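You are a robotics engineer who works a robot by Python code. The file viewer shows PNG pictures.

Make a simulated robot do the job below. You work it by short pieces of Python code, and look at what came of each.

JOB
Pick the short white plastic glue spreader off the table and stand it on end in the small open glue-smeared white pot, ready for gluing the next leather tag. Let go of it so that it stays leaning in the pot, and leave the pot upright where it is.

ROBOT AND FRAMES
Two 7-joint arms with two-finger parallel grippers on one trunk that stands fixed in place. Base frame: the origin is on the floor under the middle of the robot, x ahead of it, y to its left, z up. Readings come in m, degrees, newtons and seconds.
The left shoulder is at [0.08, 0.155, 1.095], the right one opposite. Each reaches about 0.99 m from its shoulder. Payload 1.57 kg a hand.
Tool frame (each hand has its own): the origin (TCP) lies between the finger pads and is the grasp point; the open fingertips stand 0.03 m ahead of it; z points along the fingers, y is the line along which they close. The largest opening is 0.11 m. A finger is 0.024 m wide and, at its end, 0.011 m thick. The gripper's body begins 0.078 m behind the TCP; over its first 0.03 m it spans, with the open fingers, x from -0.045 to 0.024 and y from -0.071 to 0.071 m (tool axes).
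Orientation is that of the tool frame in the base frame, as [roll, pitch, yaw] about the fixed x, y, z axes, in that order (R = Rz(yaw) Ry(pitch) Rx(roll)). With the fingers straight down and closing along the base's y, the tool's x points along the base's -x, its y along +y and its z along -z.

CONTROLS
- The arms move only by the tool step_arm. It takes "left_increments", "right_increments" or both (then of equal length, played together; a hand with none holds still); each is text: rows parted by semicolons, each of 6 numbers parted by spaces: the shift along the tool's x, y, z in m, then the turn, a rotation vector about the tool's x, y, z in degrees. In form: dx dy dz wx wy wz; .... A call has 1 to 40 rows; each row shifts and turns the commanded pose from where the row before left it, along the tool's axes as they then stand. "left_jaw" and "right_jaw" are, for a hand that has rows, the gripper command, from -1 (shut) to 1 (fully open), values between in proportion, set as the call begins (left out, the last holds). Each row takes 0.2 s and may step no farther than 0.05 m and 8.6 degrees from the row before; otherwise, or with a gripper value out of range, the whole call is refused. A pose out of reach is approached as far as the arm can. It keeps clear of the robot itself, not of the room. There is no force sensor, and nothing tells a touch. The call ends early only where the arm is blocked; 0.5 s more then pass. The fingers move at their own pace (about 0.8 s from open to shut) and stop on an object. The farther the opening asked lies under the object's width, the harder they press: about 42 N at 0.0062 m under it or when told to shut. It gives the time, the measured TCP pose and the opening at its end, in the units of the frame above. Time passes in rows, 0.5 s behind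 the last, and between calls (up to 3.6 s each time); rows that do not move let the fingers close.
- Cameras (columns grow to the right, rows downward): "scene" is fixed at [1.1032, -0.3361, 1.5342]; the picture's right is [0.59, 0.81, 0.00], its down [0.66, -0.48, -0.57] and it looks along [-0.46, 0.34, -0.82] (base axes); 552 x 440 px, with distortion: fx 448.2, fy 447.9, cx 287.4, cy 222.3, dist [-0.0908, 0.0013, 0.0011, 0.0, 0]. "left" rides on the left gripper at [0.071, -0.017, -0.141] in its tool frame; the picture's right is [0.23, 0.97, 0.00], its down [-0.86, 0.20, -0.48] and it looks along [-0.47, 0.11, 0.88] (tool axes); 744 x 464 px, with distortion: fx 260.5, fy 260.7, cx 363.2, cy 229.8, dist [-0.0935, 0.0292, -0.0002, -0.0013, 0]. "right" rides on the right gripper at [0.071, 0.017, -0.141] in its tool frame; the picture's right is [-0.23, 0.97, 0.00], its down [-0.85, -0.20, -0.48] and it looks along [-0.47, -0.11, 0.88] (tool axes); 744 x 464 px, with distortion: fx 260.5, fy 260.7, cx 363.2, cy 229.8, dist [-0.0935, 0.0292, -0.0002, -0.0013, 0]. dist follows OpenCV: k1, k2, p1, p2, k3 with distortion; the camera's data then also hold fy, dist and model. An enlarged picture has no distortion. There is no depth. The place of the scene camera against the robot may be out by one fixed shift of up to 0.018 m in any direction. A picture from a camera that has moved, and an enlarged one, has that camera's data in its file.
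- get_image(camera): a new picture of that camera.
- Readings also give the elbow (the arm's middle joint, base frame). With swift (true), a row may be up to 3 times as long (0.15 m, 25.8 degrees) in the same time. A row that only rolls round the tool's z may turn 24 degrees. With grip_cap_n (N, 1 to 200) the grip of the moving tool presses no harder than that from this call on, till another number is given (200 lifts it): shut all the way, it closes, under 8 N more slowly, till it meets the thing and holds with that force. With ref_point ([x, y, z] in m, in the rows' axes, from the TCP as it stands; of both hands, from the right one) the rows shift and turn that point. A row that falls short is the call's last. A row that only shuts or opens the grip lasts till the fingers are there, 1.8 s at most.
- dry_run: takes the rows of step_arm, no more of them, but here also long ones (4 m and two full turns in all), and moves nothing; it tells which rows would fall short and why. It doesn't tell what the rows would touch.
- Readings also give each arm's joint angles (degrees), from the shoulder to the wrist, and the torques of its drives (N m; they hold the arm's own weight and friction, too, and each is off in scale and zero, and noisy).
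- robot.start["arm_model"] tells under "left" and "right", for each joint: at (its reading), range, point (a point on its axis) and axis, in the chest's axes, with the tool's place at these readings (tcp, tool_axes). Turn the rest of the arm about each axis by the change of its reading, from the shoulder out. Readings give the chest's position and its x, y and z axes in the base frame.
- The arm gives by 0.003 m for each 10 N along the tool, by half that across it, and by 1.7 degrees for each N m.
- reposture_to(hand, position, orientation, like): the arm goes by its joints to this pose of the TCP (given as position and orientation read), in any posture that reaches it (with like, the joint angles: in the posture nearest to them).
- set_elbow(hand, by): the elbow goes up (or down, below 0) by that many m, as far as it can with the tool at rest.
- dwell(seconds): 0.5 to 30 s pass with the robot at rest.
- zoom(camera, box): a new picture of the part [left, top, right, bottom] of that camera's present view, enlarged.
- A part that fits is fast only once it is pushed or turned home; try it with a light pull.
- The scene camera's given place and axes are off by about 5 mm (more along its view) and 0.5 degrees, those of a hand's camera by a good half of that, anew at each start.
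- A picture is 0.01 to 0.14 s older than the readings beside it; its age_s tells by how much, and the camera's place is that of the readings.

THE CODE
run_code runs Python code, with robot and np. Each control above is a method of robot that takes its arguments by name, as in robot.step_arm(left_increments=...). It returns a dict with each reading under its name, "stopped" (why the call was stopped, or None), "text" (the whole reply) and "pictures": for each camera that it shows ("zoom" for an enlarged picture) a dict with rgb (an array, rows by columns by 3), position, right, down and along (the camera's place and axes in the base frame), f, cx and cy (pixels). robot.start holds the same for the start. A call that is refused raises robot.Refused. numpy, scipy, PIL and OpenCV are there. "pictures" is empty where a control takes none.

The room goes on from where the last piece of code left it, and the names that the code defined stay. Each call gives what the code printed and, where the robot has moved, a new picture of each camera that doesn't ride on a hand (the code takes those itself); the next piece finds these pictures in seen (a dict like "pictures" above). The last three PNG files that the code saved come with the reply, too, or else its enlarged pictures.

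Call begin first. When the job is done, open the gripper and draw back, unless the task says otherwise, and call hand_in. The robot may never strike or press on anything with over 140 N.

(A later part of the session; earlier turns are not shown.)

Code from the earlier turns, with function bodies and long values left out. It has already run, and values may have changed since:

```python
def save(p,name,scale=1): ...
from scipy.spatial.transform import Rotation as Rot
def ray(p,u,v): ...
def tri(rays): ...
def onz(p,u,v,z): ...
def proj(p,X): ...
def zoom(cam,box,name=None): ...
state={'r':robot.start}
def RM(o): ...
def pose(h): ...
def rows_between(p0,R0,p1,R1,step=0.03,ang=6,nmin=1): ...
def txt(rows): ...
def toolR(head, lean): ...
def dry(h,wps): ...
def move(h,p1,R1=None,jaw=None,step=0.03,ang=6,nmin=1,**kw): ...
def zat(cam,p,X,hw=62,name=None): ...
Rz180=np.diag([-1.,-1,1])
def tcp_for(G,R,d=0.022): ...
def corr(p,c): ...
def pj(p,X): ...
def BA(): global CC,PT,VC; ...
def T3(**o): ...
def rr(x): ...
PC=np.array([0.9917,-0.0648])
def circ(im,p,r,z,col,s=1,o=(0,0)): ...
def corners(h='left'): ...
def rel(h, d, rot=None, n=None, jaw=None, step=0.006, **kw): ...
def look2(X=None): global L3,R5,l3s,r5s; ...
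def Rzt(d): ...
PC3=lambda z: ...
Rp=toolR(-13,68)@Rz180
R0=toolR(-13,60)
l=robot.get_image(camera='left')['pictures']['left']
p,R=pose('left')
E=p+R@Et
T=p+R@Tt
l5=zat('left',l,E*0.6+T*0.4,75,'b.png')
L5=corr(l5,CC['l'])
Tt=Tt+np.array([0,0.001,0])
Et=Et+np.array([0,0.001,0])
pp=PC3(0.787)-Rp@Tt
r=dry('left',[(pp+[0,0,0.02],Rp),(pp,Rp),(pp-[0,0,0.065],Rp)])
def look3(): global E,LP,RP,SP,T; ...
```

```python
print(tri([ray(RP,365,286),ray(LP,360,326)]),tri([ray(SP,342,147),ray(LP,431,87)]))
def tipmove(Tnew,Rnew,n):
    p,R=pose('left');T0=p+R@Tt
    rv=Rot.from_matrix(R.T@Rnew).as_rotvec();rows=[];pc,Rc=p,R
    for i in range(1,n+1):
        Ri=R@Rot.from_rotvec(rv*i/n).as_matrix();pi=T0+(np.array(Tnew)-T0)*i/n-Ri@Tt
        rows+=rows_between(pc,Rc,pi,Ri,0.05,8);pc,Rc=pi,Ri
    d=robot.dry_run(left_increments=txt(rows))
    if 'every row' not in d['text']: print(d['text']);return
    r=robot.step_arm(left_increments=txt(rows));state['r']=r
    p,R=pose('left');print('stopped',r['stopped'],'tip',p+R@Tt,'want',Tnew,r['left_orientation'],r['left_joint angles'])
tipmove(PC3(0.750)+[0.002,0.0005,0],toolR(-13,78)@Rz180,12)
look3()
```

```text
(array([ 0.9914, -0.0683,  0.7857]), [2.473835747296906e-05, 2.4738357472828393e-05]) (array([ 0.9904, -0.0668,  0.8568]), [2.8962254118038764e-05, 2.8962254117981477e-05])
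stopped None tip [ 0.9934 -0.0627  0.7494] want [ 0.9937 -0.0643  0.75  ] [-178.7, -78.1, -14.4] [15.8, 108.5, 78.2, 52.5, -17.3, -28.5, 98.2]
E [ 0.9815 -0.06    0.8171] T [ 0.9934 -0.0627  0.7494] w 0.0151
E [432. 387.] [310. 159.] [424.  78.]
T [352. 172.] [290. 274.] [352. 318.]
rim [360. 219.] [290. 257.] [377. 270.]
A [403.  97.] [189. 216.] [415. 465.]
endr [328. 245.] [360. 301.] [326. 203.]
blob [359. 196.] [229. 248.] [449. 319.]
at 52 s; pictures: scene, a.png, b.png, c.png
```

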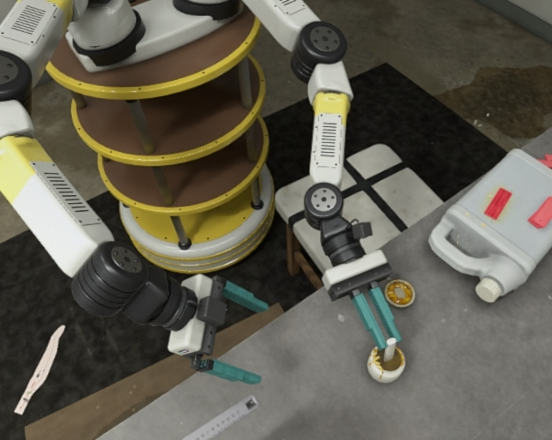

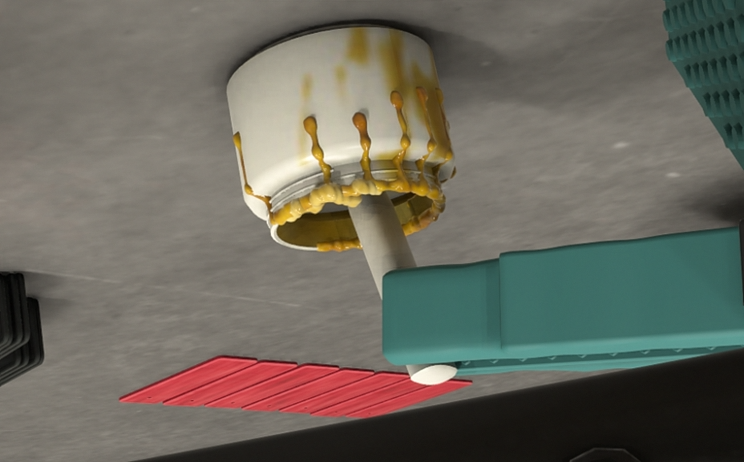

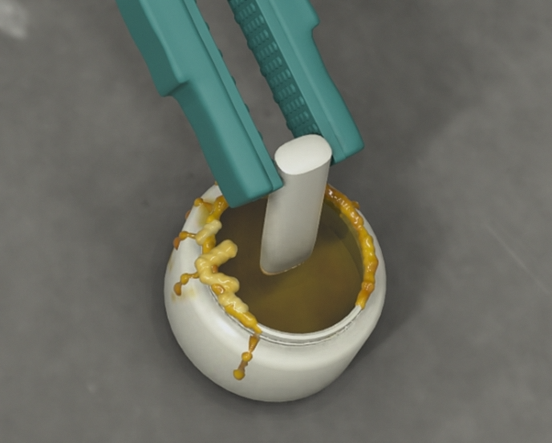

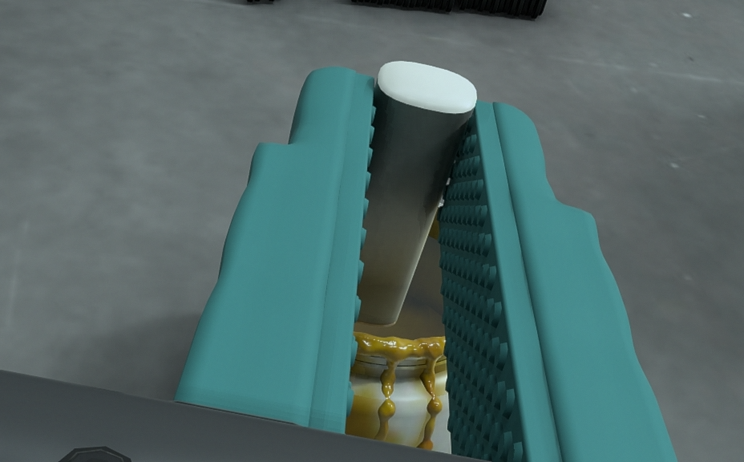

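```python
print(tri([ray(RP,434,374),ray(SP,303,154),ray(LP,427,87)]))
tipmove(PC3(0.7335)+[0.0015,0.0005,0],toolR(-13,84)@Rz180,10)
look3()
print(tri([ray(RP,434,374),ray(SP,303,154)]) if 0 else '', state['r']['left_joint torques'])
```

```text
(array([ 0.9796, -0.0604,  0.8153]), [0.0012223507282753633, 0.0006209935989122157, 0.0011636834089910097])
stopped None tip [ 0.9943 -0.0649  0.7334] want [ 0.9932 -0.0643  0.7335] [178.5, -83.9, -11.4] [14.0, 108.0, 67.3, 49.3, -33.8, -32.8, 124.0]
E [ 0.9759 -0.0603  0.7996] T [ 0.9943 -0.0649  0.7334] w 0.0151
E [434. 319.] [285. 165.] [425.  81.]
T [335. 122.] [277. 297.] [353. 317.]
rim [360. 219.] [290. 257.] [387. 202.]
A [403.  97.] [189. 216.] [428. 400.]
endr [328. 245.] [360. 301.] [332. 145.]
blob [359. 196.] [229. 248.] [462. 248.]
 [-6.2, -18.42, 8.9, 3.67, -0.7, -0.44, 0.1]
at 55 s; pictures: scene, a.png, b.png, c.png
```

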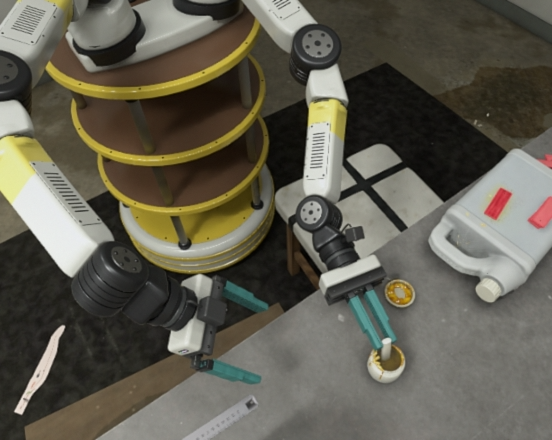

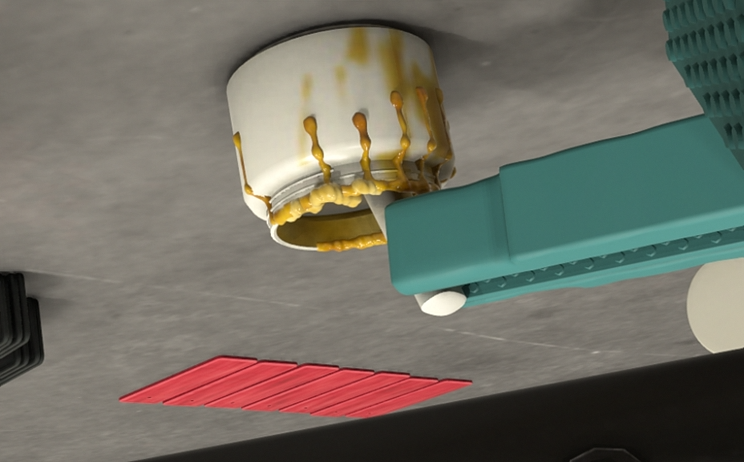

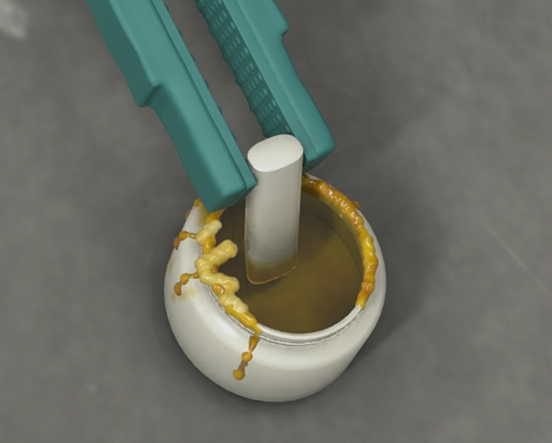

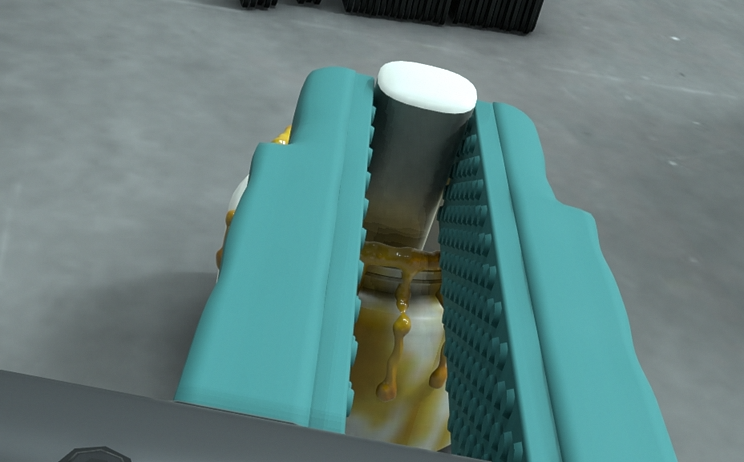

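```python
Em,e=tri([ray(RP,443,303),ray(SP,275,153),ray(LP,427,87)]);print(Em,e,'tip',Em+(T-E))
print('finger low corner',tri([ray(RP,387,207),ray(SP,208,211)]))
rel('left',[0.001,0,-0.0015],step=0.001)
look3()
```

```text
[ 0.972  -0.06    0.7983] [0.0019226375269702483, 0.0006805993443752322, 0.0018515136588858419] tip [ 0.9904 -0.0645  0.7321]
finger low corner (array([ 0.9688, -0.078 ,  0.7718]), [0.0006214833558266365, 0.0006214833558267025])
left at [ 0.9478 -0.0553  0.7861] err [-1.1 -1.1 -0.2] ang 0.14 w 0.0151 q [13.8, 108.2, 67.4, 48.8, -34.0, -32.6, 124.2]
E [ 0.9758 -0.0615  0.7978] T [ 0.9941 -0.0661  0.7316] w 0.0151
E [430. 313.] [280. 169.] [427.  80.]
T [331. 116.] [273. 300.] [353. 319.]
rim [360. 219.] [290. 257.] [384. 195.]
A [403.  97.] [189. 216.] [426. 394.]
endr [328. 245.] [360. 301.] [328. 137.]
blob [360. 196.] [229. 248.] [460. 240.]
at 55 s; pictures: scene, a.png, b.png, c.png
```

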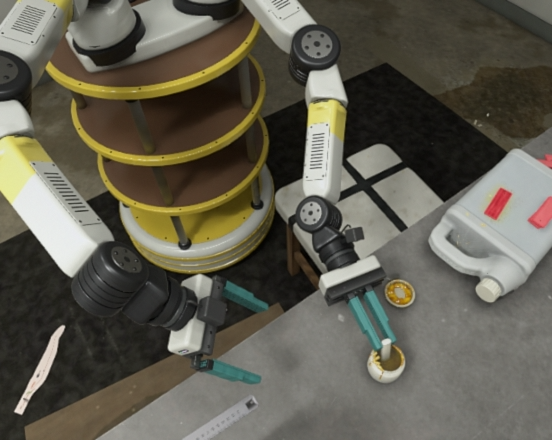

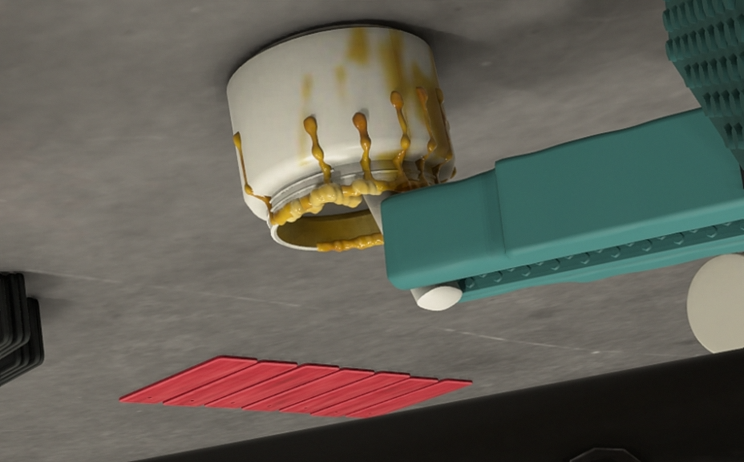

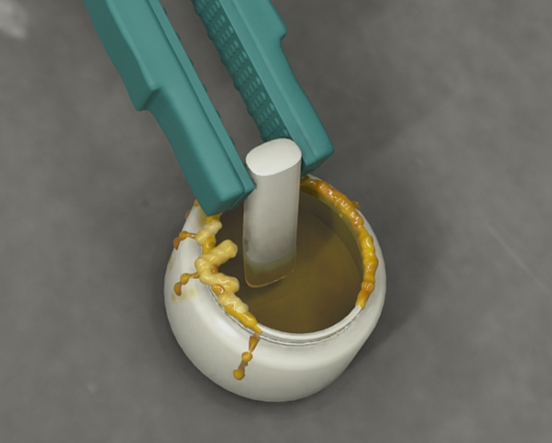

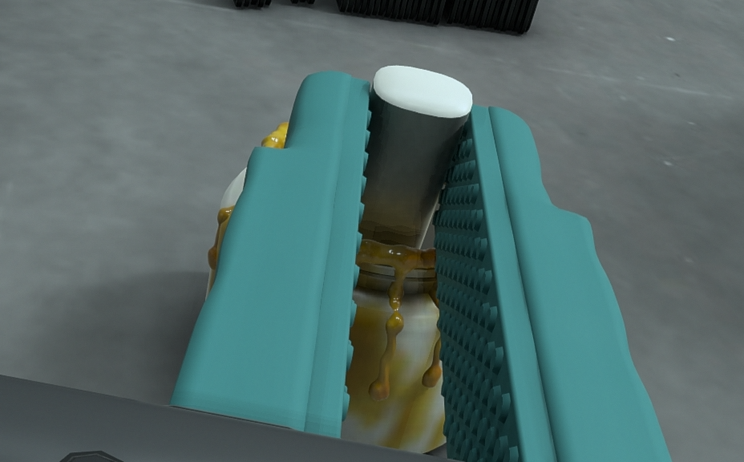

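```python
r=robot.step_arm(left_increments='0 0 0 0 0 0',left_jaw=-0.6);state['r']=r
r=robot.dwell(seconds=1.0);state['r']=r
look3()
```

```text
E [ 0.9762 -0.0615  0.7977] T [ 0.9945 -0.0661  0.7315] w 0.0223
E [429. 312.] [281. 171.] [427.  80.]
T [330. 116.] [274. 302.] [353. 319.]
rim [360. 219.] [290. 257.] [385. 195.]
A [403.  97.] [189. 216.] [426. 395.]
endr [328. 245.] [360. 301.] [329. 137.]
blob [359. 196.] [229. 248.] [461. 241.]
at 57 s; pictures: scene, a.png, b.png, c.png
```

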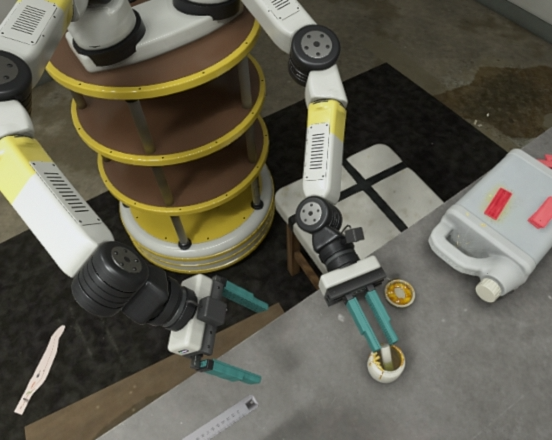

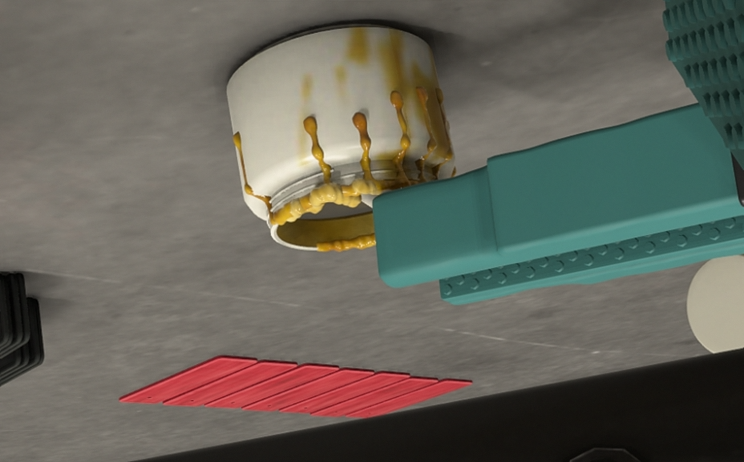

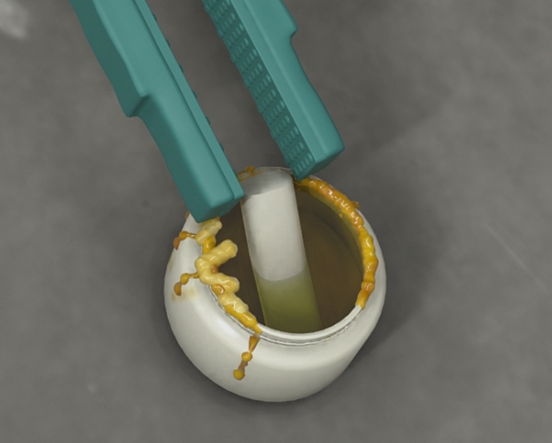

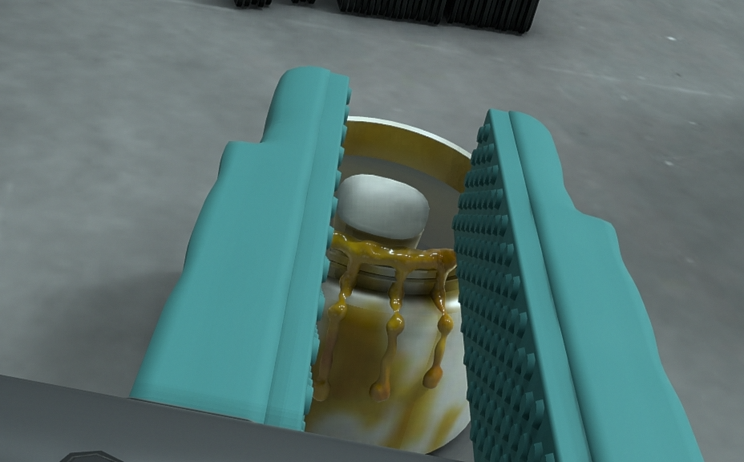

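```python
r=robot.step_arm(left_increments='0 0 0 0 0 0',left_jaw=-0.2);state['r']=r
rel('left',[-0.005,0,0.03],step=0.006)
rel('left',[-0.05,0.012,0.03],step=0.015)
r=robot.dwell(seconds=2.0);state['r']=r
rr_=robot.get_image(camera='right')['pictures']['right']
RP=corr(zat('right',rr_,PC3(0.76),62,'a.png'),CC['r'])
SP=corr(zoom('scene',[340,315,432,389],'b.png'),CC['s'])
l=robot.get_image(camera='left')['pictures']['left']
LP=corr(zat('left',l,PC3(0.755),70,'c.png'),CC['l'])
```

```text
left at [ 0.944  -0.0553  0.8158] err [ 2. -1. -1.] ang 0.1 w 0.0441 q [15.7, 105.0, 67.0, 55.0, -28.5, -34.8, 119.5]
left at [ 0.8925 -0.0435  0.8466] err [-1.5 -0.2  0.8] ang 0.04 w 0.0441 q [23.7, 99.4, 63.7, 75.5, -21.3, -45.2, 113.2]
at 63 s; pictures: scene, a.png, b.png, c.png
```

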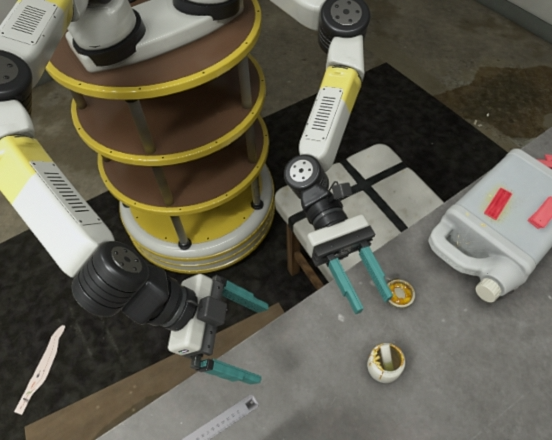

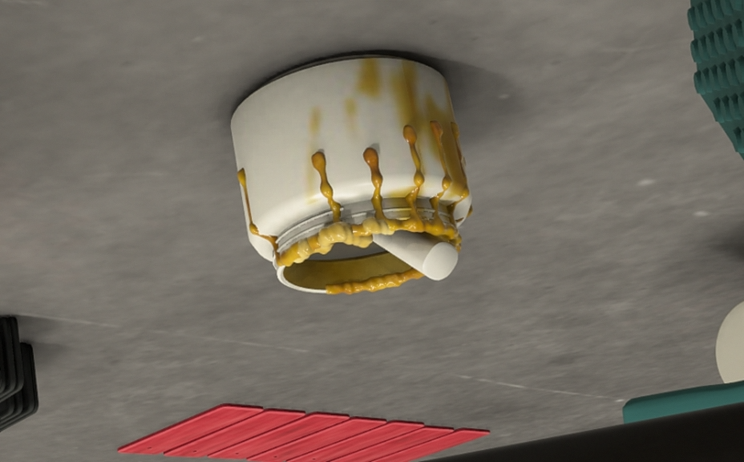

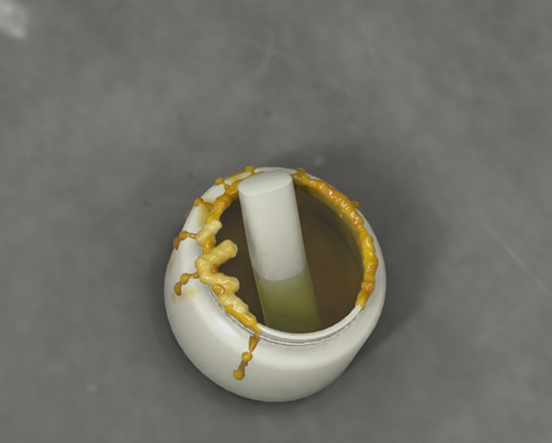

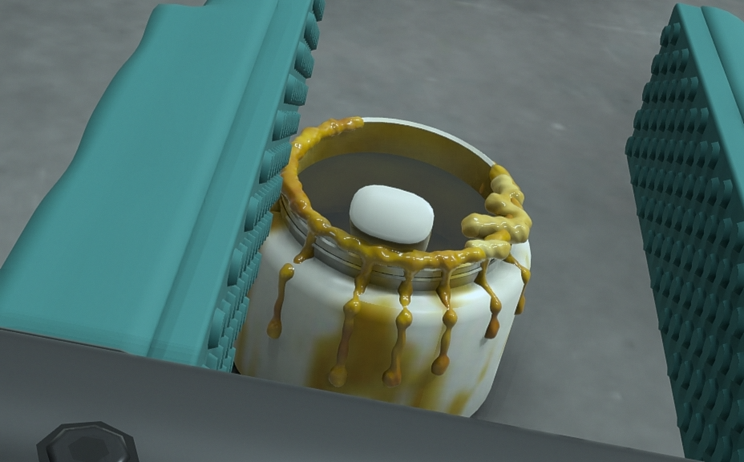

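```python
Em,e=tri([ray(RP,440,261),ray(SP,265,181),ray(LP,392,214)]);print('top end',Em,e)
# axis from image lines: plane through each camera and the shaft's mid line
def plane(p,u1,u2): 
    n=np.cross(ray(p,*u1)[1],ray(p,*u2)[1]);return n/np.linalg.norm(n)
n1=plane(SP,(265,181),(293,328));n2=plane(RP,(440,261),(396,236))
ax=np.cross(n1,n2);ax/=np.linalg.norm(ax);ax*=-np.sign(ax[2]);print('axis',ax,'lean',np.degrees(np.arccos(-ax[2])),'tip',Em+ax*0.069)
before=np.asarray(SP['rgb']).astype(float)
r=dry('right',[([0.72,-0.29,0.93],toolR(40,35))])
if 'every row' in r['text']: move('right',[0.72,-0.29,0.93],toolR(40,35))
p,R=pose('left')
r=dry('left',[([0.78,0.04,0.96],toolR(-13,70)@Rz180)])
if 'every row' in r['text']: move('left',[0.78,0.04,0.96],toolR(-13,70)@Rz180,jaw=1,step=0.02)
r=robot.dwell(seconds=6.0);state['r']=r
SP2=zoom('scene',[340,315,432,389],'b.png')
```

```text
top end [ 0.9723 -0.0597  0.7738] [0.0018041242237967121, 0.0013185696420275111, 0.0015672640707046245]
axis [ 0.6755 -0.2345 -0.6991] lean 45.64755003179055 tip [ 1.0189 -0.0759  0.7255]
every row is in reach
right at [ 0.7186 -0.2886  0.927 ] err [-1.4  1.4 -3. ] ang 0.1 w 0.1099 q [54.8, 52.9, 52.2, 91.5, -31.3, 31.7, -42.0]
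every row is in reach
left at [0.7808 0.0406 0.9604] err [0.8 0.6 0.4] ang 0.29 w 0.1098 q [39.1, 72.4, 64.9, 111.4, 14.3, -51.1, 100.7]
at 73 s; pictures: scene, b.png
```

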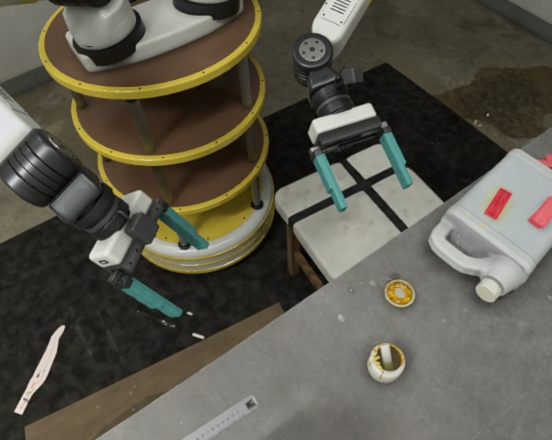

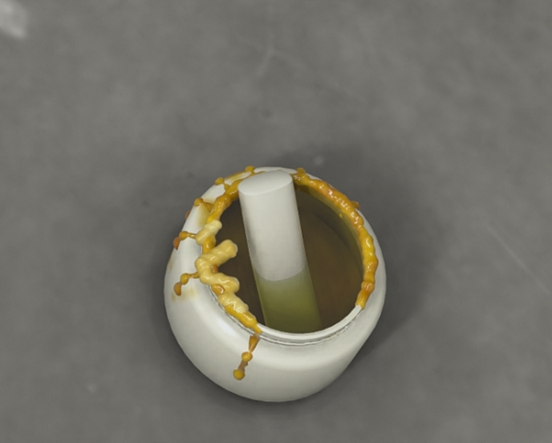

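Request:
hand_in()

```text
Handed in.
```

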